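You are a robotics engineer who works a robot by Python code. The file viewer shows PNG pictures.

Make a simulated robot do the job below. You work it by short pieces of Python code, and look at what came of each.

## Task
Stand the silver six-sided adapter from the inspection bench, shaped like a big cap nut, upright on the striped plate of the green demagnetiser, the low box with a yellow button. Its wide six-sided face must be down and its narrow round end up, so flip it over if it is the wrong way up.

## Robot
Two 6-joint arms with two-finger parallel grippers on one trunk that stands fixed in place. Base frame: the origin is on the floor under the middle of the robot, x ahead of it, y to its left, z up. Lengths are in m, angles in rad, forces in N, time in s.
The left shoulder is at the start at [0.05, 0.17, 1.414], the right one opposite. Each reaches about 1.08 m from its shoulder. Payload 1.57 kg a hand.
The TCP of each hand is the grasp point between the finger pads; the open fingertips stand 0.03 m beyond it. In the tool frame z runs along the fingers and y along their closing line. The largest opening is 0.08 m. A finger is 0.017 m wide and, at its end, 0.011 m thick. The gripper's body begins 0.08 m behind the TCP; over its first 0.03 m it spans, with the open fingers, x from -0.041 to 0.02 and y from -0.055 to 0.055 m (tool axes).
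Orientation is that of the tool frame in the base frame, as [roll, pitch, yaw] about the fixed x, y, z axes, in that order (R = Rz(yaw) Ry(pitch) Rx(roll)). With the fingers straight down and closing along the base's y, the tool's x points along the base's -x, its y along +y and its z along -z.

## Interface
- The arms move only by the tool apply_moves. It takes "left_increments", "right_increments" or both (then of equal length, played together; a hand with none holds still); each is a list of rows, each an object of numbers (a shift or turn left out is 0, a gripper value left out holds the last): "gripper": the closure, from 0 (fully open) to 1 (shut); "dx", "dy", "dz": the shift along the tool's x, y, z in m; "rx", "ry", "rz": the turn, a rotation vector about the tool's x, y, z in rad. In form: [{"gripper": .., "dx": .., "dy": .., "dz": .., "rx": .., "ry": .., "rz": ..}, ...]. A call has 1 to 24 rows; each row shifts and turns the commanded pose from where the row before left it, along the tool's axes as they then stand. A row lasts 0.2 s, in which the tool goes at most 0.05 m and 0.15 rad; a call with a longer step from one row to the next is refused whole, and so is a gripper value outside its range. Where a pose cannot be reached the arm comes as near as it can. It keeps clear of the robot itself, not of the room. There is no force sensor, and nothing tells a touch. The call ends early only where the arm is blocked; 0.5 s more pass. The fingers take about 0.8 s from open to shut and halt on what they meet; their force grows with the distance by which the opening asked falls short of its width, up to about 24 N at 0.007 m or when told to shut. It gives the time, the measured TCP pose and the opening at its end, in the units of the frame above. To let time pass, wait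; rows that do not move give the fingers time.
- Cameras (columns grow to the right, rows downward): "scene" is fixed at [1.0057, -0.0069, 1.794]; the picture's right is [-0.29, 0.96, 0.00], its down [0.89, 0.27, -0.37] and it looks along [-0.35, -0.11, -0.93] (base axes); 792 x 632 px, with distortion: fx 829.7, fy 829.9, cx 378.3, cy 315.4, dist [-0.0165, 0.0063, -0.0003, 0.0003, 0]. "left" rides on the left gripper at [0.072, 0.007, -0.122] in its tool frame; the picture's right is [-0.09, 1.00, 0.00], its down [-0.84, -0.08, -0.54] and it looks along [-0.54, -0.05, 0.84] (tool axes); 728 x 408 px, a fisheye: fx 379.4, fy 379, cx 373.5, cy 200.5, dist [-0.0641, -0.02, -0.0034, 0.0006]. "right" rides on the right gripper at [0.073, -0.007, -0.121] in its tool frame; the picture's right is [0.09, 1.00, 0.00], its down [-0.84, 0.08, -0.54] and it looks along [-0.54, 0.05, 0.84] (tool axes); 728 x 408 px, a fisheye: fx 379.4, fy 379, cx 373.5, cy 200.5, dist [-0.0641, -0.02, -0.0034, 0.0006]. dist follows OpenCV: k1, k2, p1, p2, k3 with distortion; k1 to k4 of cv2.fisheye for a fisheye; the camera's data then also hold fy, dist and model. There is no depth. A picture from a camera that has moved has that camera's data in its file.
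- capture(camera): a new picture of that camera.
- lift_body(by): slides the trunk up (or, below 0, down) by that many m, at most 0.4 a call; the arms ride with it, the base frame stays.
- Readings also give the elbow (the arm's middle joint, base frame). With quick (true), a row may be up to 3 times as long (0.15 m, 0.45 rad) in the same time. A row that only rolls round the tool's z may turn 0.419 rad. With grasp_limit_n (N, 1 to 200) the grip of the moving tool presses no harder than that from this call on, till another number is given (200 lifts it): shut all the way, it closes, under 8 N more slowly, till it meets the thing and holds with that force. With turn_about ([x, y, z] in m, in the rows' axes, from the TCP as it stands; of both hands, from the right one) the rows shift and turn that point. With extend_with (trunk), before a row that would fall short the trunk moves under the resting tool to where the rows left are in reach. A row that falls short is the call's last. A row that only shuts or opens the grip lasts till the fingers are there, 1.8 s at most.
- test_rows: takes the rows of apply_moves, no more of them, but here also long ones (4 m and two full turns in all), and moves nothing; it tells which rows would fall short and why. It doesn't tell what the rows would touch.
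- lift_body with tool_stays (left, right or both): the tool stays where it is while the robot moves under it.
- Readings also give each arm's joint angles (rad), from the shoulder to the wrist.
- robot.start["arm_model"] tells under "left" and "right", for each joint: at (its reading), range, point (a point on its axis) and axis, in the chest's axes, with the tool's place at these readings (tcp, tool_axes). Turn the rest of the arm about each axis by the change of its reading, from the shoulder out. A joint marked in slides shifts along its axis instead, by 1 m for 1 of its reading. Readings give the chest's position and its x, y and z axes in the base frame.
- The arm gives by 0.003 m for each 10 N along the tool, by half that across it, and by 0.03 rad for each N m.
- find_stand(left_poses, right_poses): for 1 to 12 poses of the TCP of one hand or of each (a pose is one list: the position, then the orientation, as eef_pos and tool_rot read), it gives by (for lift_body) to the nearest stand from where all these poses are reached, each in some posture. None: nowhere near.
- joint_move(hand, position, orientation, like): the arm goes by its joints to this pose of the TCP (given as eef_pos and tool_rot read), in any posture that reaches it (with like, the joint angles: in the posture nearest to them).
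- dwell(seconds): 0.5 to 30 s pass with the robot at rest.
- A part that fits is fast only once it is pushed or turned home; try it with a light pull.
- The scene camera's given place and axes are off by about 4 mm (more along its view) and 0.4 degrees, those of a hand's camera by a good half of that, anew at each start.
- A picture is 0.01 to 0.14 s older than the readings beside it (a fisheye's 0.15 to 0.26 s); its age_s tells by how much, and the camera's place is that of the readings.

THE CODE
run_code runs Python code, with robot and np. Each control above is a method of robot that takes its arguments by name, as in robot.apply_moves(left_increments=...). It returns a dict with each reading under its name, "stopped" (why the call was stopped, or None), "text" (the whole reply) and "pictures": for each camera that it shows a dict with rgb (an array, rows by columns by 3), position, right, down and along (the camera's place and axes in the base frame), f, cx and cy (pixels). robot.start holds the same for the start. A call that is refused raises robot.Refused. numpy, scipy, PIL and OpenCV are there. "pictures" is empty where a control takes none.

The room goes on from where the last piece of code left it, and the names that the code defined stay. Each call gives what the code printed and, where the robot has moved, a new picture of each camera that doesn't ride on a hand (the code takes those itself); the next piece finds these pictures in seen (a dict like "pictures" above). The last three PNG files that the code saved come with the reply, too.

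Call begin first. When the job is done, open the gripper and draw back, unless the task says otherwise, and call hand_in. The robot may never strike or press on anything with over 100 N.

Request:
begin()

```text
The code runs in /workdir/runs/start0.
t: 0.0
left_eef_pos: [0.7938, 0.1692, 1.1926]
left_tool_rot: [3.14, 0.0, -3.141]
left_finger_gap: 0.0802
left_joint angles: [0.0, 0.0, 0.138, 0.202, 0.0, -1.569, 0.0]
left_elbow: [0.6934, 0.1696, 1.4126]
right_eef_pos: [0.6876, -0.3825, 1.1916]
right_tool_rot: [-3.142, -0.003, -3.141]
right_finger_gap: 0.0799
right_joint angles: [0.321, 0.0, 0.12, 0.15, 0.0, -1.571, -0.321]
right_elbow: [0.5912, -0.35, 1.4127]
trunk travel left (down, up): [-0.919, 0.051]
chest position: [0.0018, -0.0015, 1.4139]
chest axes: [[1.0, 0.0002, -0.0016], [-0.0002, 1.0, 0.0003], [0.0016, -0.0003, 1.0]]
at 0 s; pictures: scene
```

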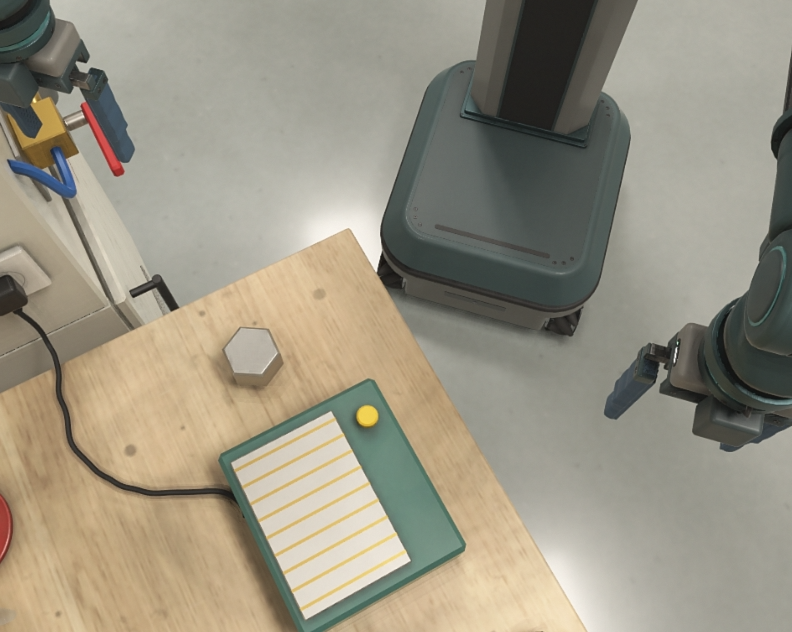

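```python
from PIL import Image
import cv2, json
print(robot.start.keys())
print(robot.start['arm_model'])
for k,v in robot.start['pictures'].items():
    print(k,{a:b for a,b in v.items() if a!='rgb'})
def cap(c, name=None):
    r=robot.capture(camera=c)
    p=r['pictures'][c]
    Image.fromarray(p['rgb']).save(name or f'{c}.png')
    return p
pl=cap('left'); pr=cap('right')
print({a:b for a,b in pl.items() if a!='rgb'})
s0=robot.start['pictures']['scene']
Image.fromarray(s0['rgb'][300:420,190:310]).resize((840,840),Image.BICUBIC).save('crop.png')
```

```text
dict_keys(['stopped', 'text', 't', 'left_eef_pos', 'left_tool_rot', 'left_finger_gap', 'left_joint angles', 'left_elbow', 'right_eef_pos', 'right_tool_rot', 'right_finger_gap', 'right_joint angles', 'right_elbow', 'trunk travel left (down, up)', 'chest position', 'chest axes', 'pictures', 'arm_model'])
{'left': {'at': [-0.00017, 0.0, 0.13823, 0.20333, -0.00035, -1.56957, 0.00052], 'range': [[-1.8675, 1.8675], [0.0, 0.0], [0.0, 0.24435], [0.0, 0.24435], [-2.86234, 2.86234], [-2.00713, 2.00713], [-3.00197, 3.00197]], 'point': [[0.0479, 0.1704, -0.1093], [0.0477, 0.1705, 0.0007], [0.466, 0.1704, 0.0014], [0.6893, 0.1704, 0.0018], [0.6893, 0.1704, 0.0018], [0.7893, 0.1703, 0.0019], [0.7895, 0.1703, -0.0631]], 'axis': [[-0.0016, 0.0003, 1.0], [0.0, 0.0, 0.0], [1.0, -0.0001, 0.0016], [1.0, -0.0001, 0.0016], [-1.0, 0.0001, -0.0016], [-0.0001, -1.0, 0.0], [-0.0029, 0.0, 1.0]], 'slides': [False, False, True, True, False, False, False], 'tcp': [0.7899, 0.1704, -0.2181], 'tool_axes': [[-1.0, -0.0004, -0.0029], [-0.0004, 1.0, 0.0], [0.0029, 0.0, -1.0]]}, 'right': {'at': [0.32166, 0.00017, 0.1213, 0.1494, 0.00017, -1.57027, -0.32184], 'range': [[-1.8675, 1.8675], [0.0, 0.0], [0.0, 0.24435], [0.0, 0.24435], [-2.86234, 2.86234],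 [-2.00713, 2.00713], [-3.00197, 3.00197]], 'point': [[0.0479, -0.1696, -0.1091], [0.0477, -0.1695, 0.0009], [0.4284, -0.2964, 0.0015], [0.5892, -0.35, 0.0018], [0.5892, -0.35, 0.0018], [0.684, -0.3816, 0.002], [0.6842, -0.3816, -0.063]], 'axis': [[0.0016, -0.0003, -1.0], [0.0, 0.0, 0.0], [0.9487, -0.3162, 0.0016], [0.9487, -0.3162, 0.0016], [0.9487, -0.3162, 0.0016], [-0.3162, -0.9487, -0.0003], [0.0022, -0.0004, -1.0]], 'slides': [False, False, True, True, False, False, False], 'tcp': [0.6845, -0.3817, -0.218], 'tool_axes': [[-1.0, -0.0002, -0.0022], [-0.0002, 1.0, -0.0004], [0.0022, -0.0004, -1.0]]}}
scene {'position': array([ 1.0057, -0.0069,  1.794 ]), 'right': array([-0.2894,  0.9572,  0.    ]), 'down': array([ 0.8907,  0.2693, -0.3662]), 'along': array([-0.3505, -0.106 , -0.9305]), 'f': 829.7, 'cx': 378.3, 'cy': 315.4, 'fy': 829.9, 'dist': array([-0.0165,  0.0063, -0.0003,  0.0003,  0.    ]), 'model': 'radial', 'age_s': 0.111}
right {'position': array([ 0.6145, -0.3907,  1.3145]), 'right': array([-9.100e-02,  9.958e-01,  1.000e-04]), 'down': array([0.8368, 0.0764, 0.542 ]), 'along': array([ 0.5398,  0.0494, -0.8403]), 'f': 379.4, 'cx': 373.5, 'cy': 200.5, 'fy': 379.0, 'dist': array([-0.0641, -0.02  , -0.0034,  0.0006]), 'model': 'fisheye', 'age_s': 0.217}
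left {'position': array([0.7219, 0.1775, 1.314 ]), 'right': array([0.0914, 0.9958, 0.0017]), 'down': array([ 0.8367, -0.0777,  0.5422]), 'along': array([ 0.5401, -0.0481, -0.8402]), 'f': 379.4, 'cx': 373.5, 'cy': 200.5, 'fy': 379.0, 'dist': array([-0.0641, -0.02  , -0.0034,  0.0006]), 'model': 'fisheye', 'age_s': 0.182}
{'position': array([0.7219, 0.1775, 1.314 ]), 'right': array([0.0914, 0.9958, 0.0017]), 'down': array([ 0.8367, -0.0777,  0.5422]), 'along': array([ 0.5401, -0.0481, -0.8402]), 'f': 379.4, 'cx': 373.5, 'cy': 200.5, 'fy': 379.0, 'dist': array([-0.0641, -0.02  , -0.0034,  0.0006]), 'model': 'fisheye', 'age_s': 0.182}
at 0 s; pictures: left.png, right.png, crop.png
```

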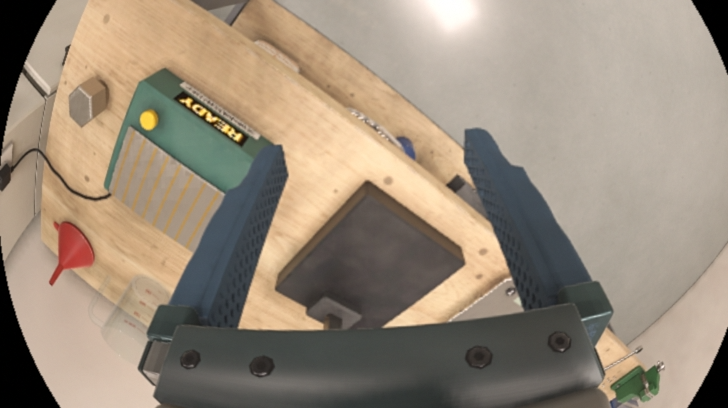

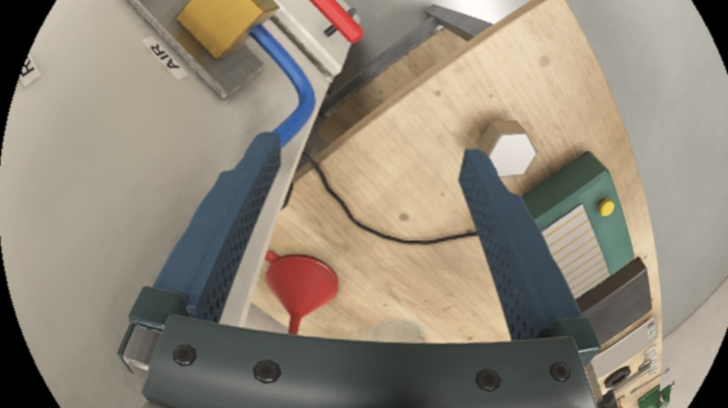

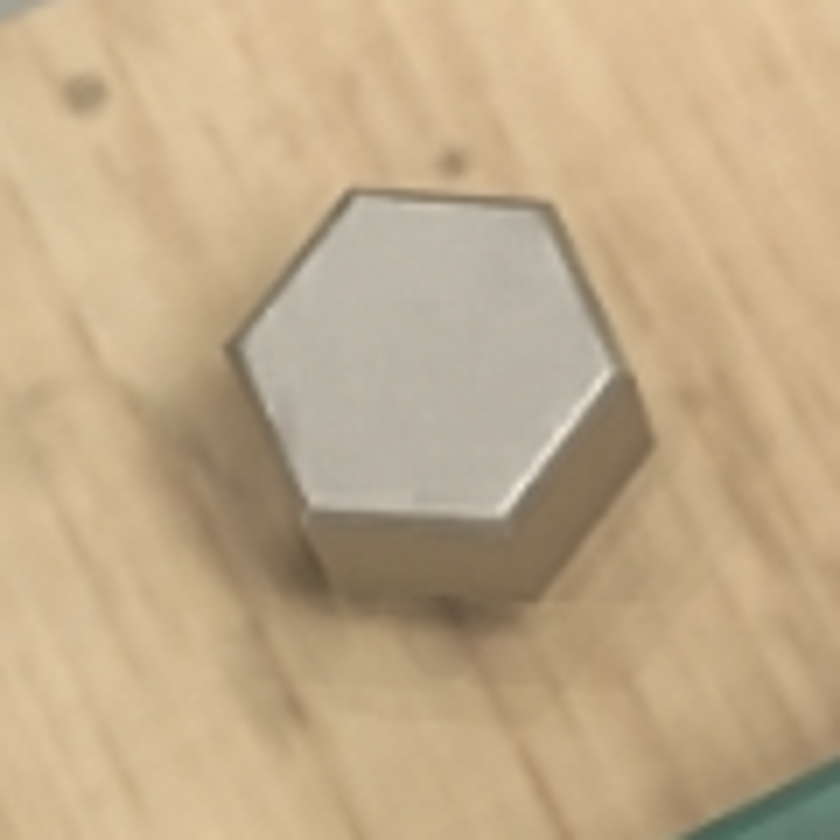

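```python
from scipy.spatial.transform import Rotation as Rot
from scipy.optimize import least_squares
np.set_printoptions(precision=4,suppress=True)
def K(p): return np.array([[p['f'],0,p['cx']],[0,p['fy'],p['cy']],[0,0,1.]])
def Rc(p):
    M=np.array([p['right'],p['down'],p['along']]).T
    U,_,Vt=np.linalg.svd(M); return U@Vt
def ray(p,uv):
    a=np.array(uv,float).reshape(1,1,2)
    if p['model']=='fisheye': n=cv2.fisheye.undistortPoints(a,K(p),np.array(p['dist'],float))
    else: n=cv2.undistortPoints(a,K(p),np.array(p['dist'],float))
    d=Rc(p)@np.array([n[0,0,0],n[0,0,1],1]); return np.array(p['position']),d/np.linalg.norm(d)
def proj(p,X):
    X=np.atleast_2d(np.array(X,float)); c=(X-p['position'])@Rc(p)
    if p['model']=='fisheye':
        r=np.hypot(c[:,0],c[:,1]); th=np.arctan2(r,c[:,2]); k=p['dist']
        td=th*(1+k[0]*th**2+k[1]*th**4+k[2]*th**6+k[3]*th**8)
        s=td/np.maximum(r,1e-9)
        return np.c_[p['f']*c[:,0]*s+p['cx'],p['fy']*c[:,1]*s+p['cy']]
    return cv2.projectPoints(c.reshape(-1,1,3),np.zeros(3),np.zeros(3),K(p),np.array(p['dist'],float))[0].reshape(-1,2)
def tri(obs):
    A=np.zeros((3,3));b=np.zeros(3);rs=[ray(p,uv) for p,uv in obs]
    for o,d in rs:
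        M=np.eye(3)-np.outer(d,d);A+=M;b+=M@o
    X=np.linalg.solve(A,b)
    return X,[float(np.round(np.linalg.norm(np.cross(X-o,d)),4)) for o,d in rs]
def onz(p,uv,z):
    o,d=ray(p,uv); return o+d*(z-o[2])/d[2]
def crop(p,x0,y0,x1,y1,s,name):
    Image.fromarray(p['rgb'][y0:y1,x0:x1]).resize(((x1-x0)*s,(y1-y0)*s),Image.BICUBIC).save(name)
print('adapter top',tri([(s0,(250.5,350)),(pl,(80,107)),(pr,(512,155))]))
print('button',tri([(s0,(367,415)),(pl,(148,120)),(pr,(608,207))]))
print('plate corner',tri([(s0,(331,411)),(pl,(130,127)),(pr,(582,205))]))
print('knot',tri([(s0,(130,450)),(pr,(403,217))]))
print('knot',tri([(s0,(319,294)),(pl,(106,19)),(pr,(522,62))]))
crop(pl,40,50,280,260,4,'a.png');crop(pr,440,80,680,330,4,'b.png')
```

```text
adapter top (array([ 0.7701, -0.2209,  0.953 ]), [0.0035, 0.0027, 0.0023])
button (array([ 0.8087, -0.0766,  0.9832]), [0.0033, 0.003, 0.0012])
plate corner (array([ 0.8139, -0.1141,  0.9745]), [0.0035, 0.003, 0.002])
knot (array([ 0.8998, -0.3232,  0.9031]), [0.0022, 0.0022])
knot (array([ 0.6651, -0.1943,  0.8811]), [0.0117, 0.0028, 0.014])
at 0 s; pictures: a.png, b.png
```

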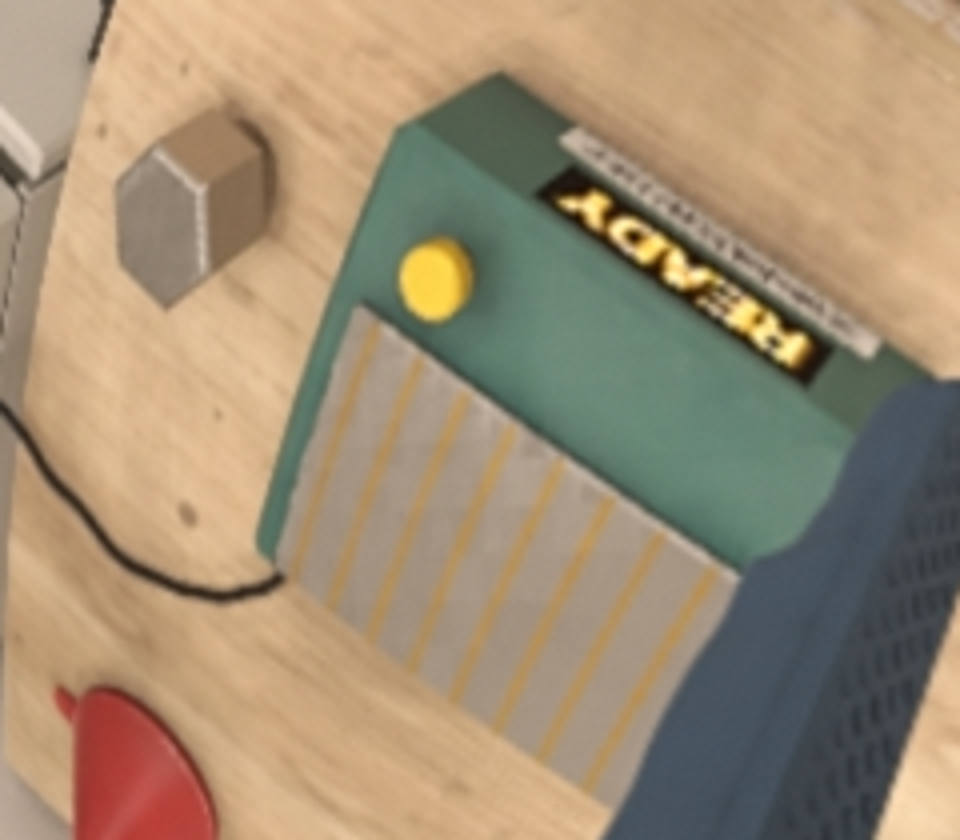

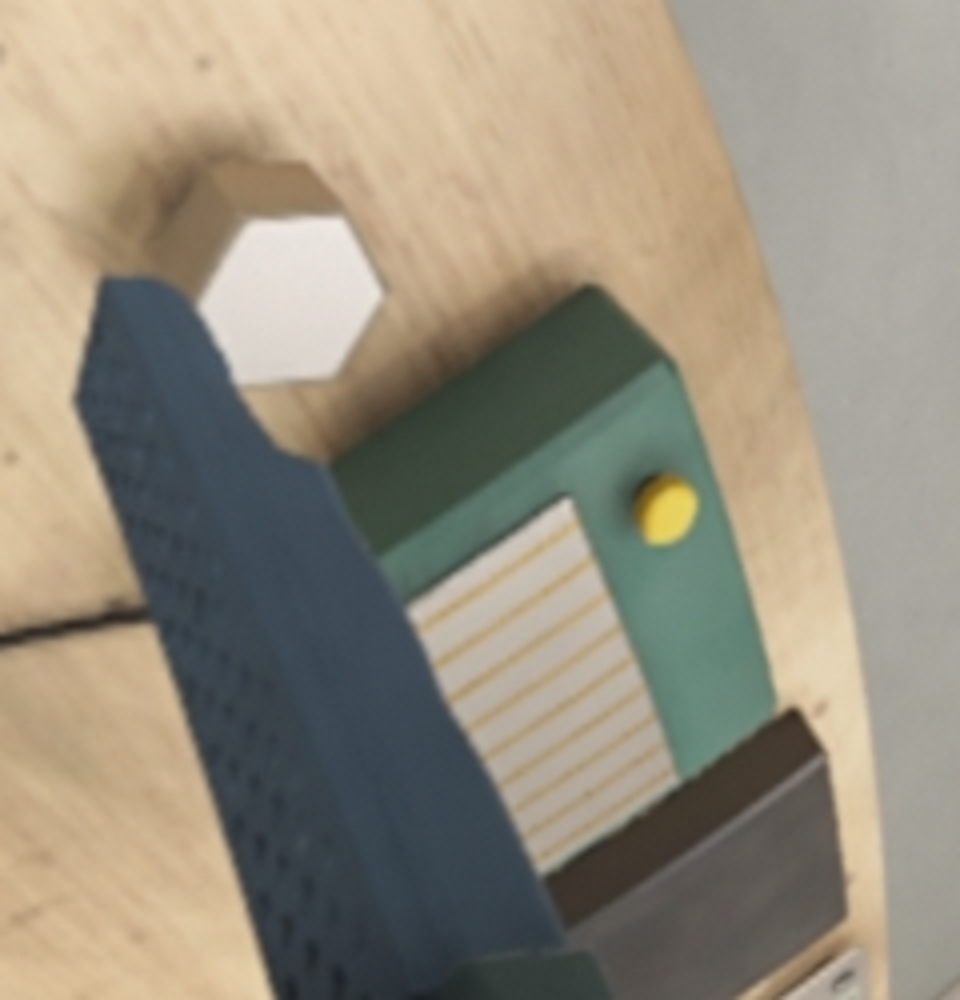

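```python
hexpx=np.array([(352,188),(550,203),(628,375),(505,522),(305,515),(228,345)])/7+[190,300]-0.43
H=np.array([onz(s0,u,0.953) for u in hexpx]);print(H,H.mean(0))
for i in range(6):
    e=H[(i+1)%6]-H[i];print(np.linalg.norm(e),np.degrees(np.arctan2(e[1],e[0])))
for n,u,z in [('tcorner',(349,228),.9),('tedgeL',(0,392),.9),('tedgeR',(587,631),.9),('p1',(331,411),.974),('p2',(410,560),.974),('p3',(306,617),.974),('p4',(232,463),.974),
 ('b1',(372,379),.97),('b2',(465,547),.97),('b4',(219,457),.97),('cable',(130,490),.9),('cable',(68,430),.9),('cable',(57,370),.9),('funnel',(10,525),.92)]:
    print(n,onz(s0,u,z))
print('valve',tri([(s0,(118,170)),(pr,(355,35))]))
print('brass',tri([(s0,(40,130)),(pr,(222,22))]))
print('hose',tri([(s0,(70,190)),(pr,(307,100))]))
print('blackplate corner',tri([(pl,(367,181)),(pr,(440+822/4,80+755/4))]))
```

```text
[[ 0.7446 -0.2427  0.953 ]
 [ 0.7381 -0.2125  0.953 ]
 [ 0.7611 -0.1916  0.953 ]
 [ 0.7887 -0.2017  0.953 ]
 [ 0.7965 -0.2311  0.953 ]
 [ 0.7743 -0.2519  0.953 ]] [ 0.7672 -0.2219  0.953 ]
0.03091252956728428 102.23017316343585
0.031073537879461603 42.15827324684804
0.029382900756190055 -20.03065829717604
0.03041702877370044 -75.23782262868485
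0.030434842791892198 -136.73241424752095
0.03109480583333125 162.6539824026568
tcorner [ 0.5706 -0.1755  0.9   ]
tedgeL [ 0.8801 -0.4881  0.9   ]
tedgeR [0.9358 0.1921 0.9   ]
p1 [ 0.8107 -0.1161  0.974 ]
p2 [0.9278 0.0011 0.974 ]
p3 [ 1.0052 -0.0774  0.974 ]
p4 [ 0.8898 -0.1939  0.974 ]
b1 [ 0.765  -0.0865  0.97  ]
b2 [0.9005 0.0485 0.97  ]
b4 [ 0.8873 -0.2094  0.97  ]
cable [ 0.9384 -0.3053  0.9   ]
cable [ 0.8977 -0.3966  0.9   ]
cable [ 0.8378 -0.4376  0.9   ]
funnel [ 1.0096 -0.4036  0.92  ]
valve (array([ 0.6491, -0.3989,  1.0491]), [0.0017, 0.0017])
brass (array([ 0.6371, -0.4879,  1.0686]), [0.0035, 0.0035])
hose (array([ 0.6937, -0.4266,  1.0689]), [0.0025, 0.0025])
blackplate corner (array([0.9513, 0.1482, 0.9329]), [0.0106, 0.0106])
at 0 s; pictures: none, as the robot has not moved
```

```python
state={}
def upd(r):
    for k,v in r.items():
        if k not in('pictures','text'): state[k]=v
    return r
upd(robot.start)
def pose(h): return np.array(state[h+'_eef_pos'],float),Rot.from_euler('xyz',state[h+'_tool_rot'])
def show():
    for h in('left','right'):
        p,R=pose(h);M=R.as_matrix()
        print(h,p,'z',M[:,2],'y',M[:,1],'gap',state[h+'_finger_gap'],'q',np.array(state[h+'_joint angles']))
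    print('chest',state['chest position'],'t',state['t'],'stopped',state['stopped'])
def down(yaw_deg):  # fingers down, closing line at 90+yaw
    return Rot.from_euler('z',yaw_deg,degrees=True)*Rot.from_matrix(np.diag([-1,1,-1.]))
def rows_for(poses,p0,R0):
    rows=[]
    for p,R in poses:
        d=R0.inv().apply(p-p0);w=(R0.inv()*R).as_rotvec()
        rows.append(dict(dx=float(d[0]),dy=float(d[1]),dz=float(d[2]),rx=float(w[0]),ry=float(w[1]),rz=float(w[2])))
        p0,R0=p,R
    return rows
def line(h,p,R=None,step=0.03,astep=0.1,n=None):
    p0,R0=pose(h);p=np.array(p,float);R=R0 if R is None else R
    w=(R0.inv()*R).as_rotvec()
    if n is None: n=max(1,int(np.ceil(max(np.linalg.norm(p-p0)/step,np.linalg.norm(w)/astep))))
    return rows_for([(p0+(p-p0)*i/n,R0*Rot.from_rotvec(w*i/n)) for i in range(1,n+1)],p0,R0)
def play(h,rows,**kw):
    for i in range(0,len(rows),24):
        r=upd(robot.apply_moves(**{h+'_increments':rows[i:i+24]},**kw))
        if r['stopped']: print('STOP',r['text']);break
    return r
def go(h,p,R=None,**kw):
    return play(h,line(h,p,R,**kw))
# hex height from vertical edge
def zon(p,uv,xy):
    o,d=ray(p,uv);t=np.dot(np.array(xy)-o[:2],d[:2])/np.dot(d[:2],d[:2]);return o[2]+t*d[2]
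T=onz(pl,(89.4,95.1),0.953);print(T,zon(pl,(105.2,85.4),T[:2]))
T=onz(pr,(440+343/4-.4,80+215/4-.4),0.953);print(T,zon(pr,(440+303/4-.4,80+163/4-.4),T[:2]))
rows=line('right',[0.48,-0.23,1.1916],down(0))
print(robot.test_rows(right_increments=rows)['text'])
r=play('right',rows);print(r['text']);show()
pr1=cap('right')
```

```text
[ 0.7606 -0.19    0.953 ] 0.9138474883802079
[ 0.7443 -0.2118  0.953 ] 0.9159601696750468
every row is in reach
t: 2.5
left_eef_pos: [0.7941, 0.1693, 1.1927]
left_tool_rot: [3.139, -0.002, -3.141]
left_finger_gap: 0.0802
left_joint angles: [0.0, 0.0, 0.138, 0.204, 0.0, -1.571, 0.0]
left_elbow: [0.6934, 0.1696, 1.4126]
right_eef_pos: [0.4789, -0.2313, 1.1932]
right_tool_rot: [-3.142, -0.003, -3.141]
right_finger_gap: 0.0799
right_joint angles: [0.14, 0.0, 0.003, 0.03, 0.0, -1.571, -0.14]
right_elbow: [0.3792, -0.2165, 1.4123]
right joints allow a turn about the tool's z of: [3.142, -2.793]
trunk travel left (down, up): [-0.919, 0.051]
chest position: [0.0015, -0.0013, 1.4139]
chest axes: [[1.0, 0.0, -0.0014], [0.0, 1.0, 0.0002], [0.0014, -0.0002, 1.0]]
left [0.7941 0.1693 1.1927] z [-0.002   0.0026 -1.    ] y [-0.0006  1.      0.0026] gap 0.0802 q [ 0.     0.     0.138  0.204  0.    -1.571  0.   ]
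right [ 0.4789 -0.2313  1.1932] z [-0.003   0.0004 -1.    ] y [-0.0006  1.      0.0004] gap 0.0799 q [ 0.14   0.     0.003  0.03   0.    -1.571 -0.14 ]
chest [0.0015, -0.0013, 1.4139] t 2.5 stopped None
at 2 s; pictures: scene, right.png
```

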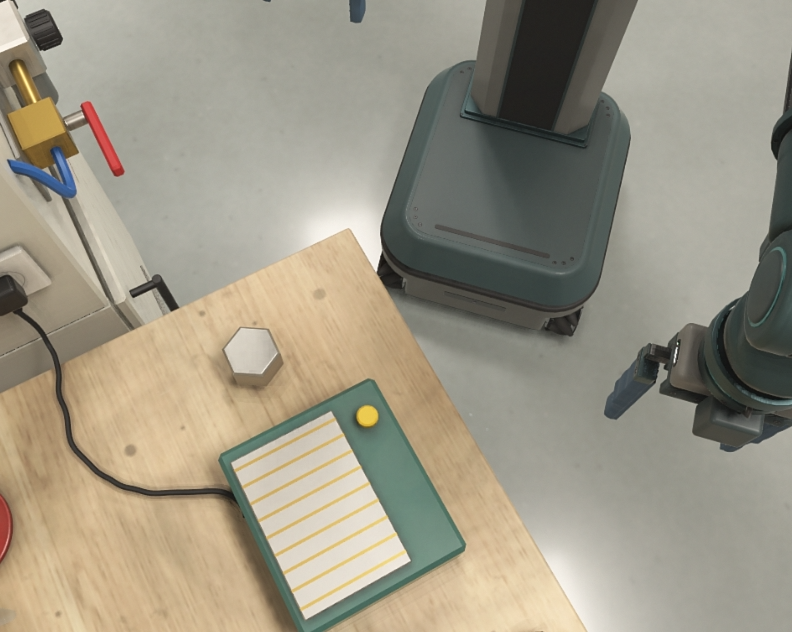

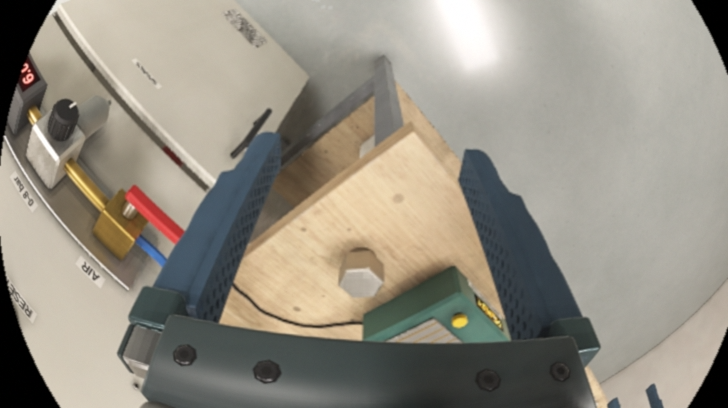

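```python
print('knob',tri([(s0,(47,30)),(pr1,(65,112))]))
print('adapter',tri([(s0,(250.5,350)),(pl,(80,107)),(pr,(512,155)),(pr1,(361,283))]))
rows=line('left',[0.768,-0.221,1.1926],down(-18))
print(robot.test_rows(left_increments=rows)['text'])
r=play('left',rows);show()
pl1=cap('left')
```

```text
knob (array([ 0.501, -0.55 ,  1.046]), [0.0008, 0.0008])
adapter (array([ 0.7705, -0.2203,  0.9543]), [0.0036, 0.0032, 0.0021, 0.0017])
left hand would fall short: row 14 (row 14: the arm can't take that pose from this posture; short by 0.01 m and 0.0 rad; another posture of the arm reaches the last pose; with extend_with the robot looks for a place from which the rows are in reach)
left [ 0.7701 -0.221   1.1924] z [-0.0008 -0.0025 -1.    ] y [ 0.3113  0.9503 -0.0026] gap 0.0802 q [-0.497  0.     0.18   0.237  0.003 -1.567  0.18 ]
right [ 0.4787 -0.2317  1.1932] z [-0.003   0.0004 -1.    ] y [-0.0006  1.      0.0004] gap 0.0799 q [ 0.14   0.     0.003  0.03   0.    -1.571 -0.14 ]
chest [0.0013, -0.0018, 1.4139] t 5.9 stopped None
at 6 s; pictures: scene, left.png
```

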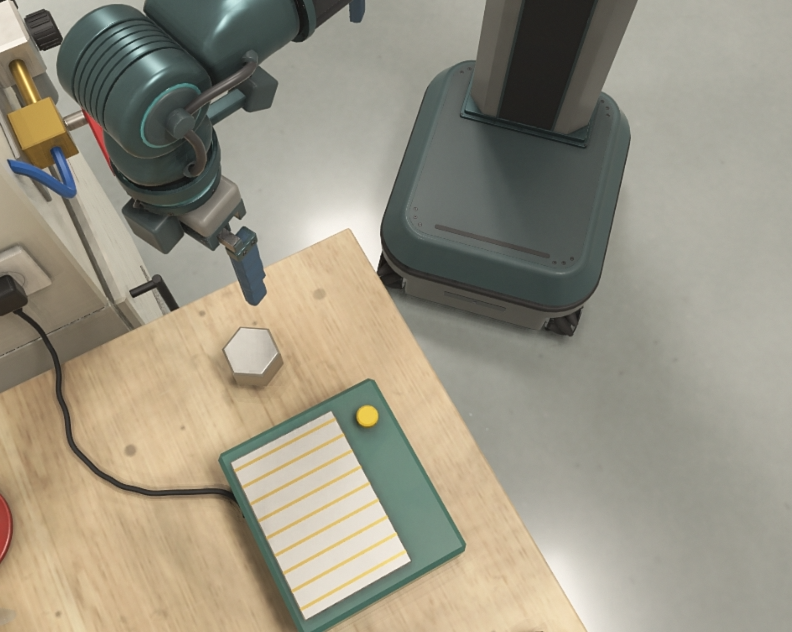

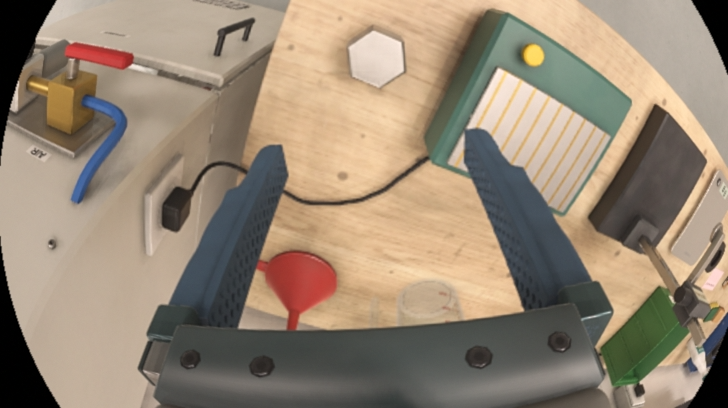

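```python
r=upd(robot.lift_body(by=-0.15));show()
pl2=cap('left');pr2=cap('right')
c=proj(pl2,[0.770,-0.221,0.954])[0];print(c)
x0,y0=int(c[0])-70,max(0,int(c[1])-70)
crop(pl2,x0,y0,x0+140,y0+140,6,'a.png');print(x0,y0)
```

```text
left [ 0.7698 -0.2203  1.0432] z [-0.0014 -0.0044 -1.    ] y [ 0.3113  0.9503 -0.0046] gap 0.0802 q [-0.497  0.     0.18   0.237  0.003 -1.567  0.18 ]
right [ 0.4794 -0.2317  1.0429] z [-0.003   0.0016 -1.    ] y [-0.0006  1.      0.0016] gap 0.0799 q [ 0.141  0.     0.003  0.03   0.    -1.571 -0.141]
chest [0.0015, -0.0004, 1.2641] t 8.2 stopped None
[372.2332 107.7267]
302 37
at 8 s; pictures: scene, left.png, right.png, a.png
```

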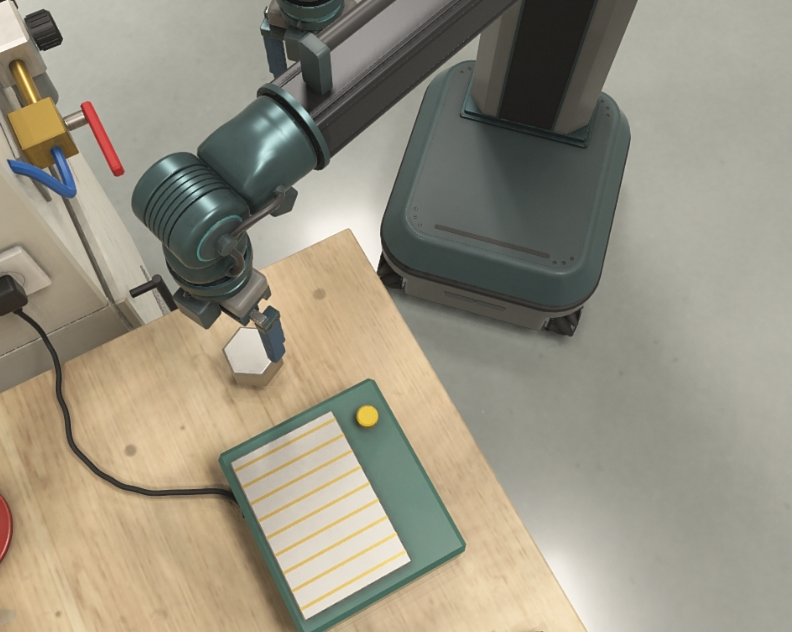

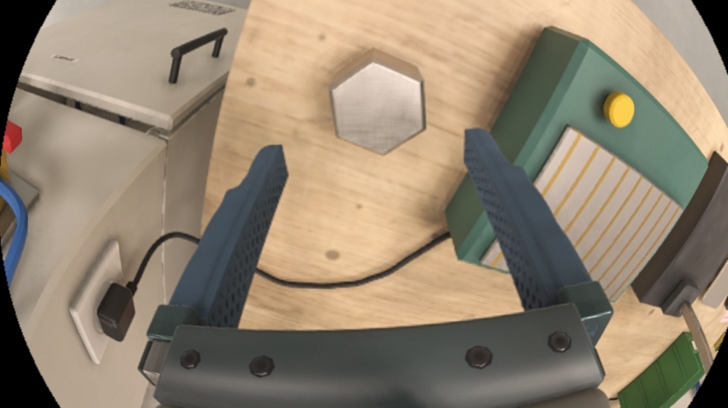

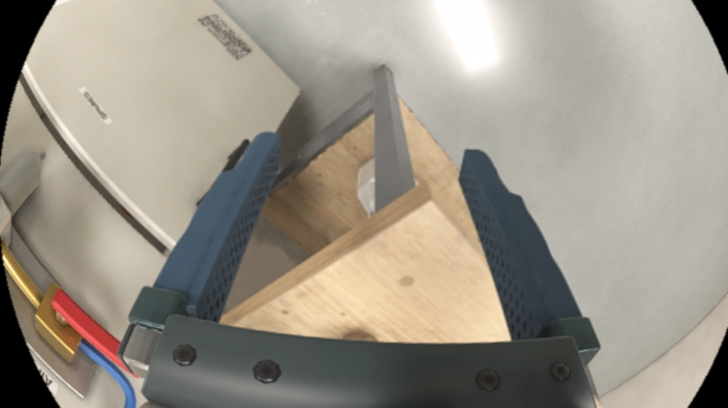

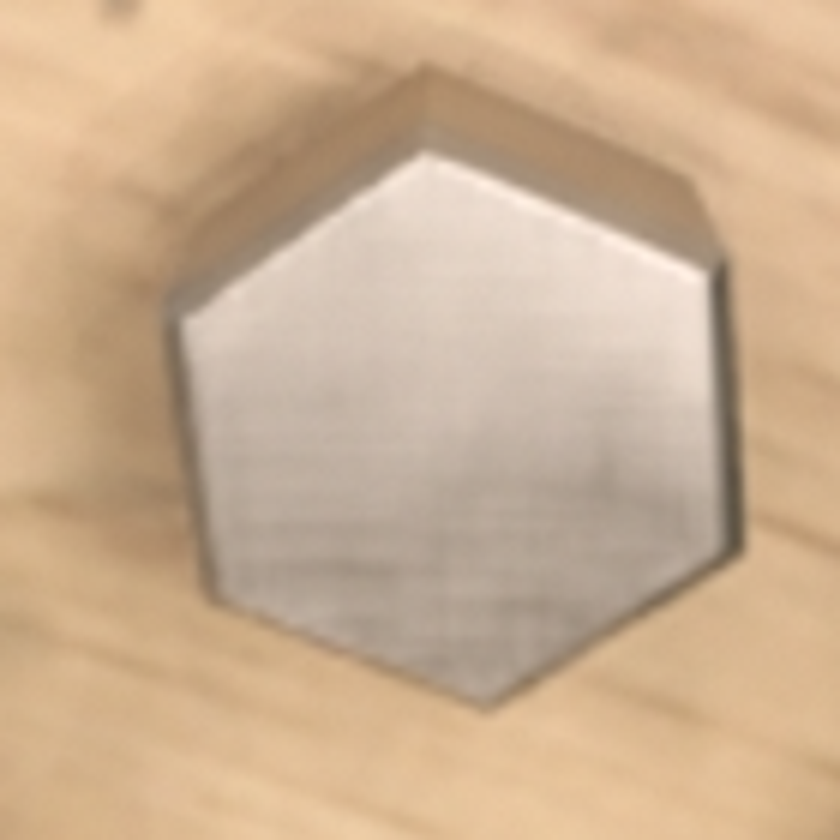

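```python
hx=np.array([(426,130),(729,260),(747,552),(488,714),(203,598),(164,308)])/6+[302,37]-0.42
for z in(0.950,0.955):
    H=np.array([onz(pl2,u,z) for u in hx]);print(z,H.mean(0))
    print([ (round(np.linalg.norm(H[(i+1)%6]-H[i]),4),round(np.degrees(np.arctan2(*(H[(i+1)%6]-H[i])[[1,0]]))%60,1)) for i in range(6)])
cpx=proj(pl2,H.mean(0))[0]
print(tri([(pl2,cpx),(pl1,(376.5,58)),(pl,(80,107))]))
print('knot',tri([(pl2,(332.5,255)),(pl1,(342.5,176)),(pl,(87,178.5))]))
print('knot',tri([(pl2,(332.5,255)),(pl1,(342.5,176)),(pl,(87,178.5)),(s0,(130,450)),(pr,(403,217))]))
print('plate c',tri([(pl2,(569,125)),(pl1,(499,67)),(pl,(130,126.5))]))
p,R=pose('left')
pts=[p+R.apply([x,y,0.03]) for y in(-.04,.04) for x in(.0085,-.0085)]
print(proj(pl2,pts))
crop(pl2,240,110,520,210,4,'a.png')
```

```text
0.95 [ 0.773  -0.2185  0.95  ]
[(np.float64(0.032), np.float64(43.2)), (np.float64(0.0314), np.float64(42.7)), (np.float64(0.0324), np.float64(42.3)), (np.float64(0.0324), np.float64(42.0)), (np.float64(0.0316), np.float64(41.4)), (np.float64(0.0312), np.float64(41.5))]
0.955 [ 0.7714 -0.2178  0.955 ]
[(np.float64(0.0313), np.float64(43.2)), (np.float64(0.0307), np.float64(42.7)), (np.float64(0.0316), np.float64(42.3)), (np.float64(0.0316), np.float64(42.0)), (np.float64(0.0309), np.float64(41.4)), (np.float64(0.0305), np.float64(41.5))]
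(array([ 0.7707, -0.218 ,  0.9525]), [0.0014, 0.0016, 0.0003])
knot (array([ 0.9014, -0.3203,  0.8986]), [0.0016, 0.0014, 0.0006])
knot (array([ 0.9012, -0.3217,  0.899 ]), [0.0025, 0.0012, 0.0018, 0.0031, 0.0037])
plate c (array([ 0.8143, -0.1114,  0.9733]), [0.0006, 0.0004, 0.0002])
[[281.1896 141.6035]
 [288.4356 174.5239]
 [461.5436 126.1856]
 [461.1512 160.4608]]
at 8 s; pictures: a.png
```

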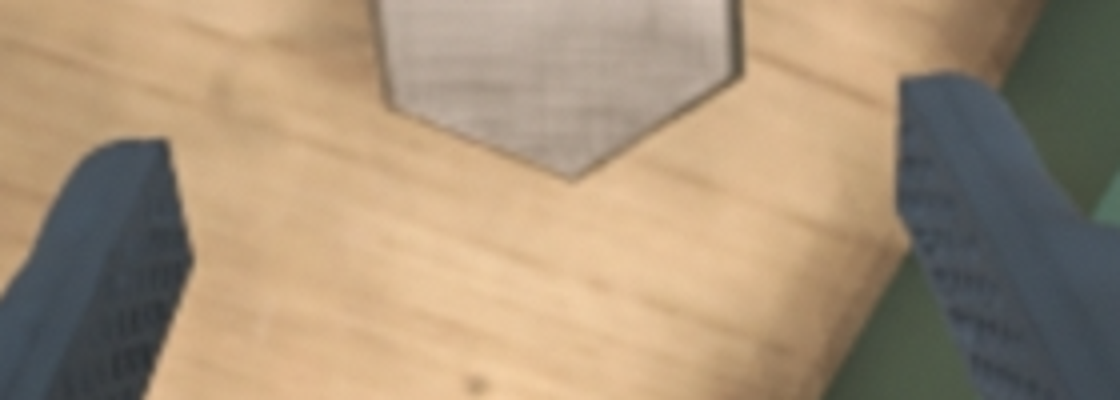

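```python
go('left',[0.7705,-0.2192,pose('left')[0][2]],down(-17.8));show()
r=upd(robot.lift_body(by=-0.05));show()
pl3=cap('left','l3.png')
```

```text
left [ 0.7701 -0.2197  1.0436] z [ 0.0068  0.0048 -1.    ] y [0.3037 0.9528 0.0066] gap 0.0802 q [-0.499  0.     0.18   0.237 -0.009 -1.567  0.19 ]
right [ 0.4805 -0.2314  1.0437] z [-0.003   0.0016 -1.    ] y [-0.0006  1.      0.0016] gap 0.0799 q [ 0.14   0.     0.003  0.03   0.    -1.571 -0.14 ]
chest [0.0016, -0.0005, 1.2641] t 8.8 stopped None
left [ 0.7694 -0.2203  0.9932] z [ 0.0074  0.0067 -1.    ] y [0.3037 0.9527 0.0086] gap 0.0802 q [-0.499  0.     0.18   0.237 -0.009 -1.567  0.19 ]
right [ 0.4795 -0.2312  0.9934] z [-0.003   0.0016 -1.    ] y [-0.0006  1.      0.0016] gap 0.0799 q [ 0.14   0.     0.003  0.03   0.    -1.571 -0.14 ]
chest [0.0015, -0.0012, 1.2133] t 10.0 stopped None
at 10 s; pictures: scene, l3.png
```

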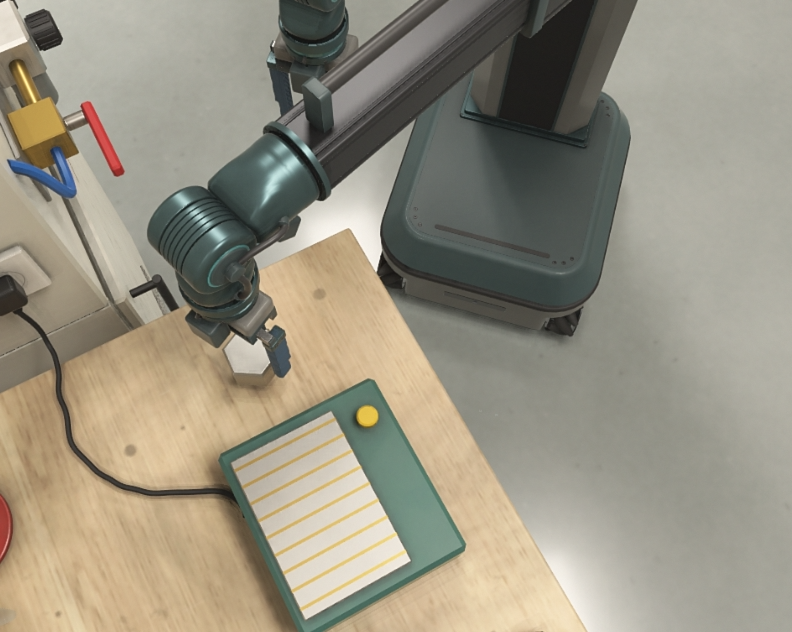

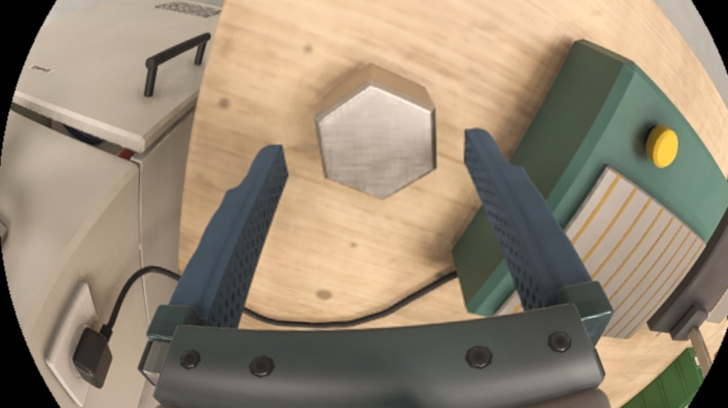

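```python
r=upd(robot.lift_body(by=-0.046));show()
pl4=cap('left','l4.png')
```

```text
left [ 0.7705 -0.2196  0.9446] z [ 0.0068  0.0048 -1.    ] y [0.3037 0.9528 0.0066] gap 0.0802 q [-0.499  0.     0.18   0.237 -0.009 -1.567  0.19 ]
right [ 0.4804 -0.2331  0.9469] z [-0.003   0.0016 -1.    ] y [-0.0006  1.      0.0016] gap 0.0799 q [ 0.14   0.     0.003  0.03   0.    -1.571 -0.141]
chest [0.0019, -0.0003, 1.1671] t 11.0 stopped None
at 11 s; pictures: scene, l4.png
```

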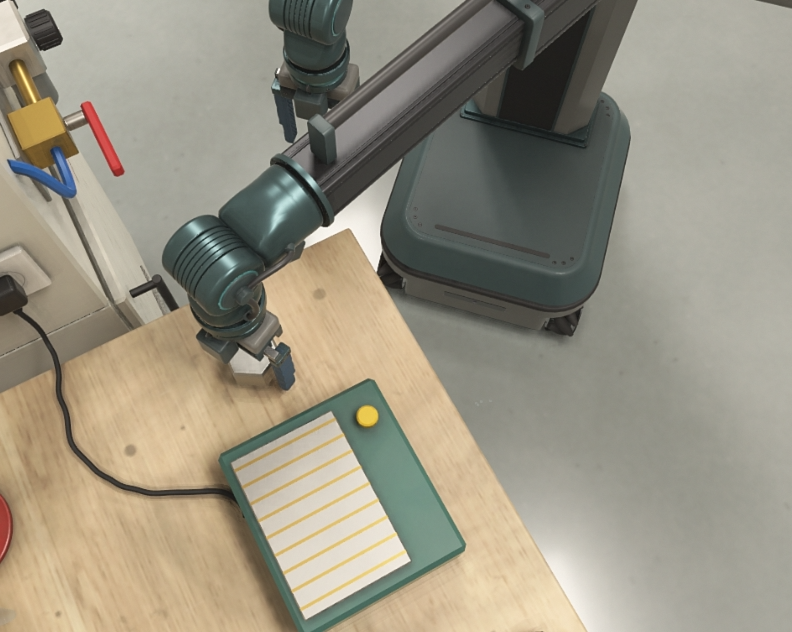

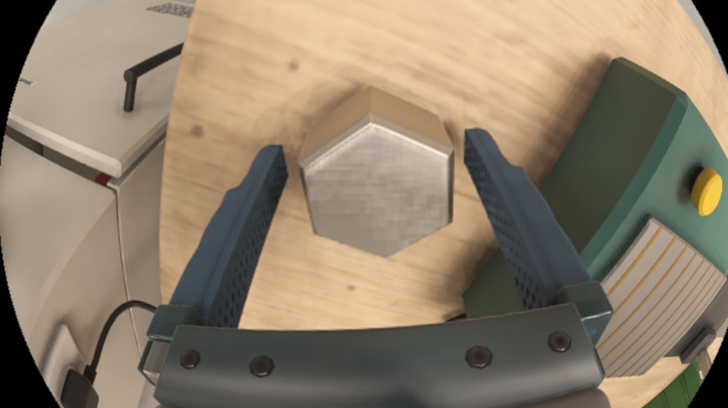

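```python
play('left',[dict(gripper=0.25)]);
play('left',[dict(gripper=1.0),{},{}]);show()
pl5=cap('left','l5.png'); grasp_pose=pose('left')
r=upd(robot.lift_body(by=0.02));show()
pl6=cap('left','l6.png')
```

```text
left [ 0.772  -0.2197  0.9461] z [ 0.0039  0.0025 -1.    ] y [0.3028 0.9531 0.0036] gap 0.0555 q [-0.497  0.     0.18   0.237 -0.005 -1.566  0.19 ]
right [ 0.4788 -0.231   0.9475] z [-0.003   0.0004 -1.    ] y [-0.0006  1.      0.0004] gap 0.0799 q [ 0.14   0.     0.003  0.03   0.    -1.571 -0.141]
chest [0.002, -0.0006, 1.1673] t 13.0 stopped None
left [ 0.77   -0.2215  0.9678] z [ 0.0046  0.0044 -1.    ] y [0.3027 0.9531 0.0056] gap 0.0551 q [-0.499  0.     0.18   0.237 -0.005 -1.566  0.192]
right [ 0.4789 -0.2324  0.9675] z [-0.003   0.0016 -1.    ] y [-0.0006  1.      0.0016] gap 0.0799 q [ 0.141  0.     0.003  0.03   0.    -1.571 -0.141]
chest [0.0024, -0.0006, 1.1891] t 14.0 stopped None
at 14 s; pictures: scene, l5.png, l6.png
```

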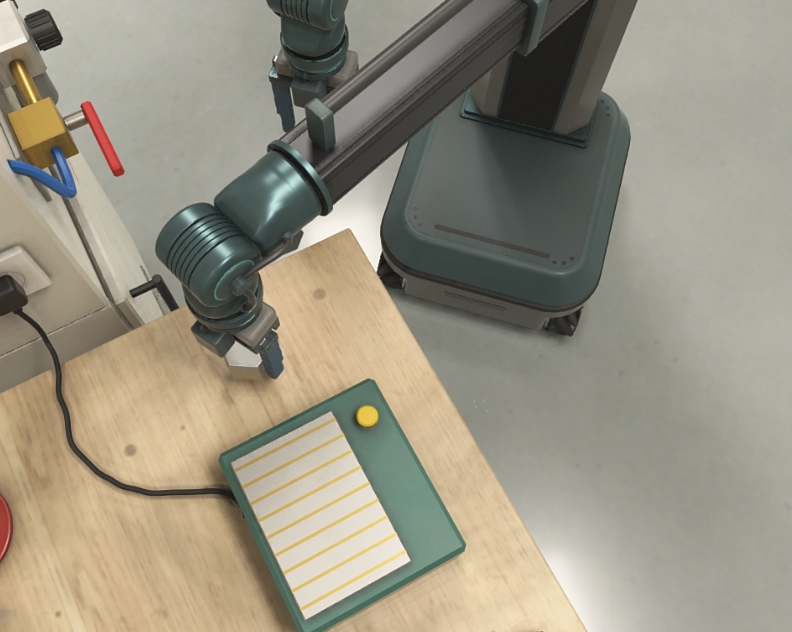

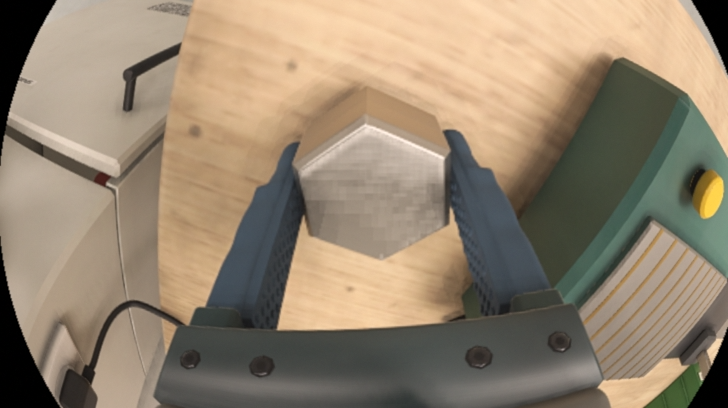

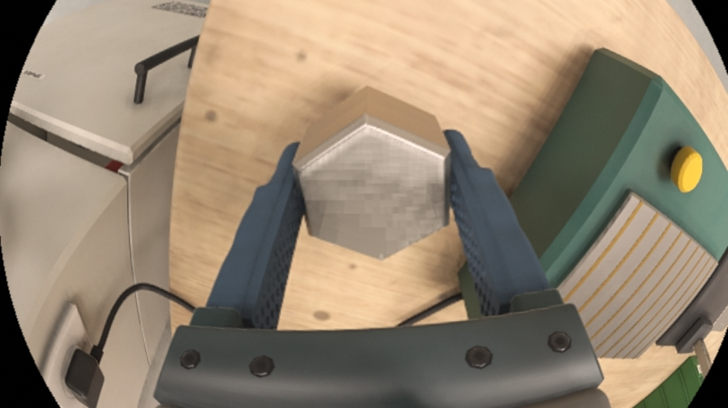

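```python
L=0.22
def wrist(h):
    p,R=pose(h);return p-R.apply([0,0,L])
def wline(h,W,R,step=0.025,astep=0.08):
    p0,R0=pose(h);W0=wrist(h);W=np.array([W[0],W[1],W0[2] if len(W)<3 else W[2]])
    w=(R0.inv()*R).as_rotvec()
    n=max(1,int(np.ceil(max((np.linalg.norm(W-W0)+L*np.linalg.norm(w[:2]))/step,np.linalg.norm(w)/astep))))
    ps=[]
    for i in range(1,n+1):
        Ri=R0*Rot.from_rotvec(w*i/n);ps.append((W0+(W-W0)*i/n+Ri.apply([0,0,L]),Ri))
    return rows_for(ps,p0,R0)
def safe(h,rows):
    t=robot.test_rows(**{h+'_increments':rows[:24]})['text'];print(len(rows),t)
    if 'every row is in reach' in t and len(rows)<=24: return play(h,rows)
    print('NOT PLAYED')
r=upd(robot.lift_body(by=0.13));show()
safe('left',wline('left',[0.70,0.19],down(0)));show()
RL=Rot.from_euler('x',-90,degrees=True)*down(0)
RR=Rot.from_euler('x',90,degrees=True)*down(0)
rows=wline('left',[0.70,0.19],RL)
print(len(rows),robot.test_rows(left_increments=rows)['text'])
pl7=cap('left','l7.png')
```

```text
left [ 0.771  -0.2201  1.0958] z [ 0.0046  0.0044 -1.    ] y [0.3027 0.9531 0.0056] gap 0.0551 q [-0.497  0.     0.18   0.237 -0.005 -1.566  0.19 ]
right [ 0.482  -0.2307  1.0966] z [-0.003   0.0016 -1.    ] y [-0.0006  1.      0.0016] gap 0.0799 q [ 0.14   0.     0.003  0.03   0.    -1.571 -0.14 ]
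chest [0.0032, -0.002, 1.3188] t 16.0 stopped None
17 every row is in reach
left [0.7109 0.1309 1.0971] z [-0.0062 -0.0033 -1.    ] y [ 0.0486  0.9988 -0.0036] gap 0.0551 q [-0.058  0.     0.105  0.155  0.005 -1.573  0.01 ]
right [ 0.4802 -0.23    1.0978] z [-0.003   0.0004 -1.    ] y [-0.0006  1.      0.0004] gap 0.0799 q [ 0.14   0.     0.003  0.03   0.    -1.571 -0.14 ]
chest [0.0019, -0.0005, 1.3185] t 19.4 stopped None
20 every row is in reach
at 19 s; pictures: scene, l7.png
```

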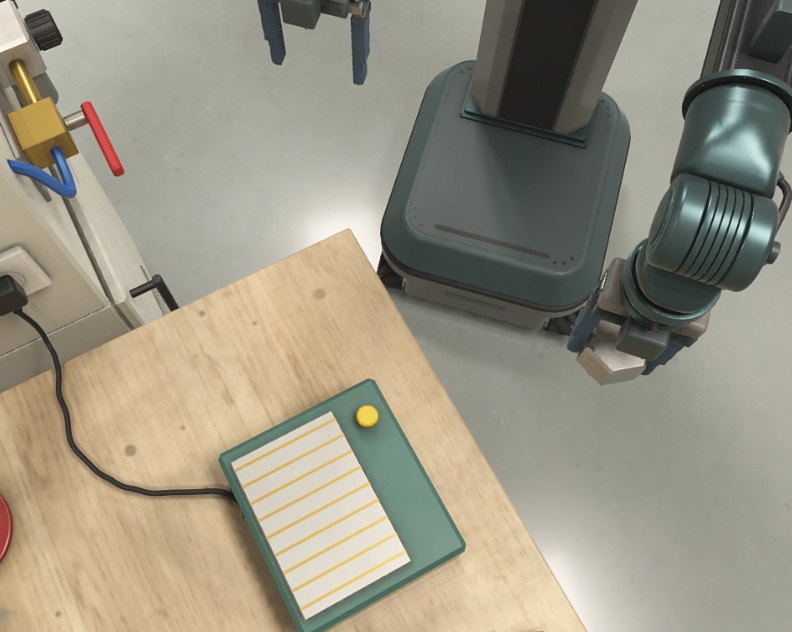

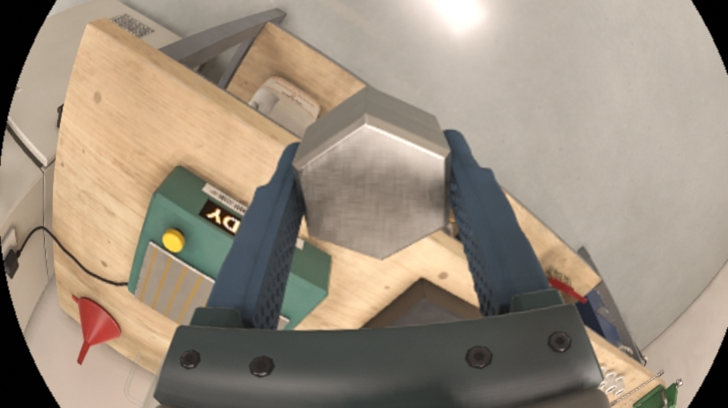

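```python
r=upd(robot.dwell(seconds=0.5));print(r['text']);show()
print(pl7['position'])
```

```text
t: 19.9
left_eef_pos: [0.711, 0.1293, 1.0971]
left_tool_rot: [-3.139, -0.006, 3.093]
left_finger_gap: 0.0551
left_joint angles: [-0.059, 0.0, 0.105, 0.155, 0.003, -1.573, 0.01]
left_elbow: [0.6103, 0.1334, 1.3204]
right_eef_pos: [0.4803, -0.2303, 1.0977]
right_tool_rot: [-3.142, -0.003, -3.141]
right_finger_gap: 0.0799
right_joint angles: [0.14, 0.0, 0.003, 0.03, 0.0, -1.571, -0.14]
right_elbow: [0.3771, -0.2145, 1.321]
trunk travel left (down, up): [-0.823, 0.147]
chest position: [0.0019, -0.0008, 1.3185]
chest axes: [[1.0, 0.0, -0.0018], [0.0, 1.0, 0.0], [0.0018, 0.0, 1.0]]
left [0.711  0.1293 1.0971] z [-0.0061 -0.0023 -1.    ] y [ 0.0486  0.9988 -0.0026] gap 0.0551 q [-0.059  0.     0.105  0.155  0.003 -1.573  0.01 ]
right [ 0.4803 -0.2303  1.0977] z [-0.003   0.0004 -1.    ] y [-0.0006  1.      0.0004] gap 0.0799 q [ 0.14   0.     0.003  0.03   0.    -1.571 -0.14 ]
chest [0.0019, -0.0008, 1.3185] t 19.9 stopped None
[0.6396 0.1423 1.2187]
at 20 s; pictures: scene
```

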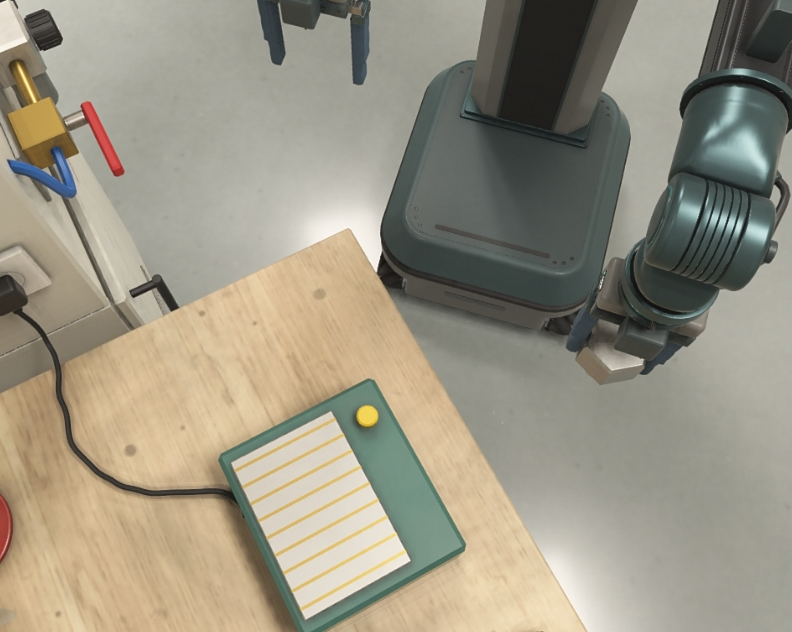

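```python
print(state.keys())
rows=wline('left',[0.70,0.19],down(0),step=0.015);print(rows)
r=safe('left',rows);print(r['text']);show()
```

```text
dict_keys(['stopped', 't', 'left_eef_pos', 'left_tool_rot', 'left_finger_gap', 'left_joint angles', 'left_elbow', 'right_eef_pos', 'right_tool_rot', 'right_finger_gap', 'right_joint angles', 'right_elbow', 'trunk travel left (down, up)', 'chest position', 'chest axes', 'arm_model', "right joints allow a turn about the tool's z of", "left joints allow a turn about the tool's z of", 'left hand out of reach, approached as far as the arm can'])
[{'dx': 0.002784836137547929, 'dy': 0.012013672957997858, 'dz': -1.2746493185715272e-05, 'rx': -0.0004892715357378385, 'ry': -0.0012123615095105613, 'rz': -0.009716940523653532}, {'dx': 0.002669002346256559, 'dy': 0.012042762683409366, 'dz': -1.0543442390983927e-05, 'rx': -0.000489271535737839, 'ry': -0.0012123615095105617, 'rz': -0.009716940523653525}, {'dx': 0.0025528941346119535, 'dy': 0.012070724400760792, 'dz': -8.185834756177967e-06, 'rx': -0.0004892715357378385, 'ry': -0.0012123615095105604, 'rz': -0.009716940523653529}, {'dx': 0.0024365226637915157, 'dy': 0.012097555422165923, 'dz': -5.673896911686893e-06, 'rx': -0.0004892715357378391, 'ry': -0.0012123615095105615, 'rz': -0.009716940523653546}, {'dx': 0.0023198991202786215, 'dy': 0.012123253168429096, 'dz': -3.0078703241734e-06, 'rx': -0.0004892715357378389, 'ry': -0.0012123615095105626, 'rz': -0.009716940523653527}]
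5 every row is in reach
t: 21.4
left_eef_pos: [0.702, 0.1921, 1.0967]
left_tool_rot: [-3.139, 0.005, -3.141]
left_finger_gap: 0.0551
left_joint angles: [0.035, 0.0, 0.098, 0.148, 0.002, -1.564, -0.033]
left_elbow: [0.5983, 0.1883, 1.3211]
right_eef_pos: [0.4803, -0.2301, 1.0978]
right_tool_rot: [-3.142, -0.003, -3.141]
right_finger_gap: 0.0799
right_joint angles: [0.14, 0.0, 0.003, 0.03, 0.0, -1.571, -0.14]
right_elbow: [0.3771, -0.2145, 1.321]
left joints allow a turn about the tool's z of: [0.0, 0.0]
trunk travel left (down, up): [-0.823, 0.147]
chest position: [0.002, -0.0006, 1.3185]
chest axes: [[1.0, 0.0, -0.0018], [0.0, 1.0, -0.0002], [0.0018, 0.0002, 1.0]]
left [0.702  0.1921 1.0967] z [ 0.005  -0.0026 -1.    ] y [-0.0006  1.     -0.0026] gap 0.0551 q [ 0.035  0.     0.098  0.148  0.002 -1.564 -0.033]
right [ 0.4803 -0.2301  1.0978] z [-0.003   0.0004 -1.    ] y [-0.0006  1.      0.0004] gap 0.0799 q [ 0.14   0.     0.003  0.03   0.    -1.571 -0.14 ]
chest [0.002, -0.0006, 1.3185] t 21.4 stopped None
at 21 s; pictures: scene
```

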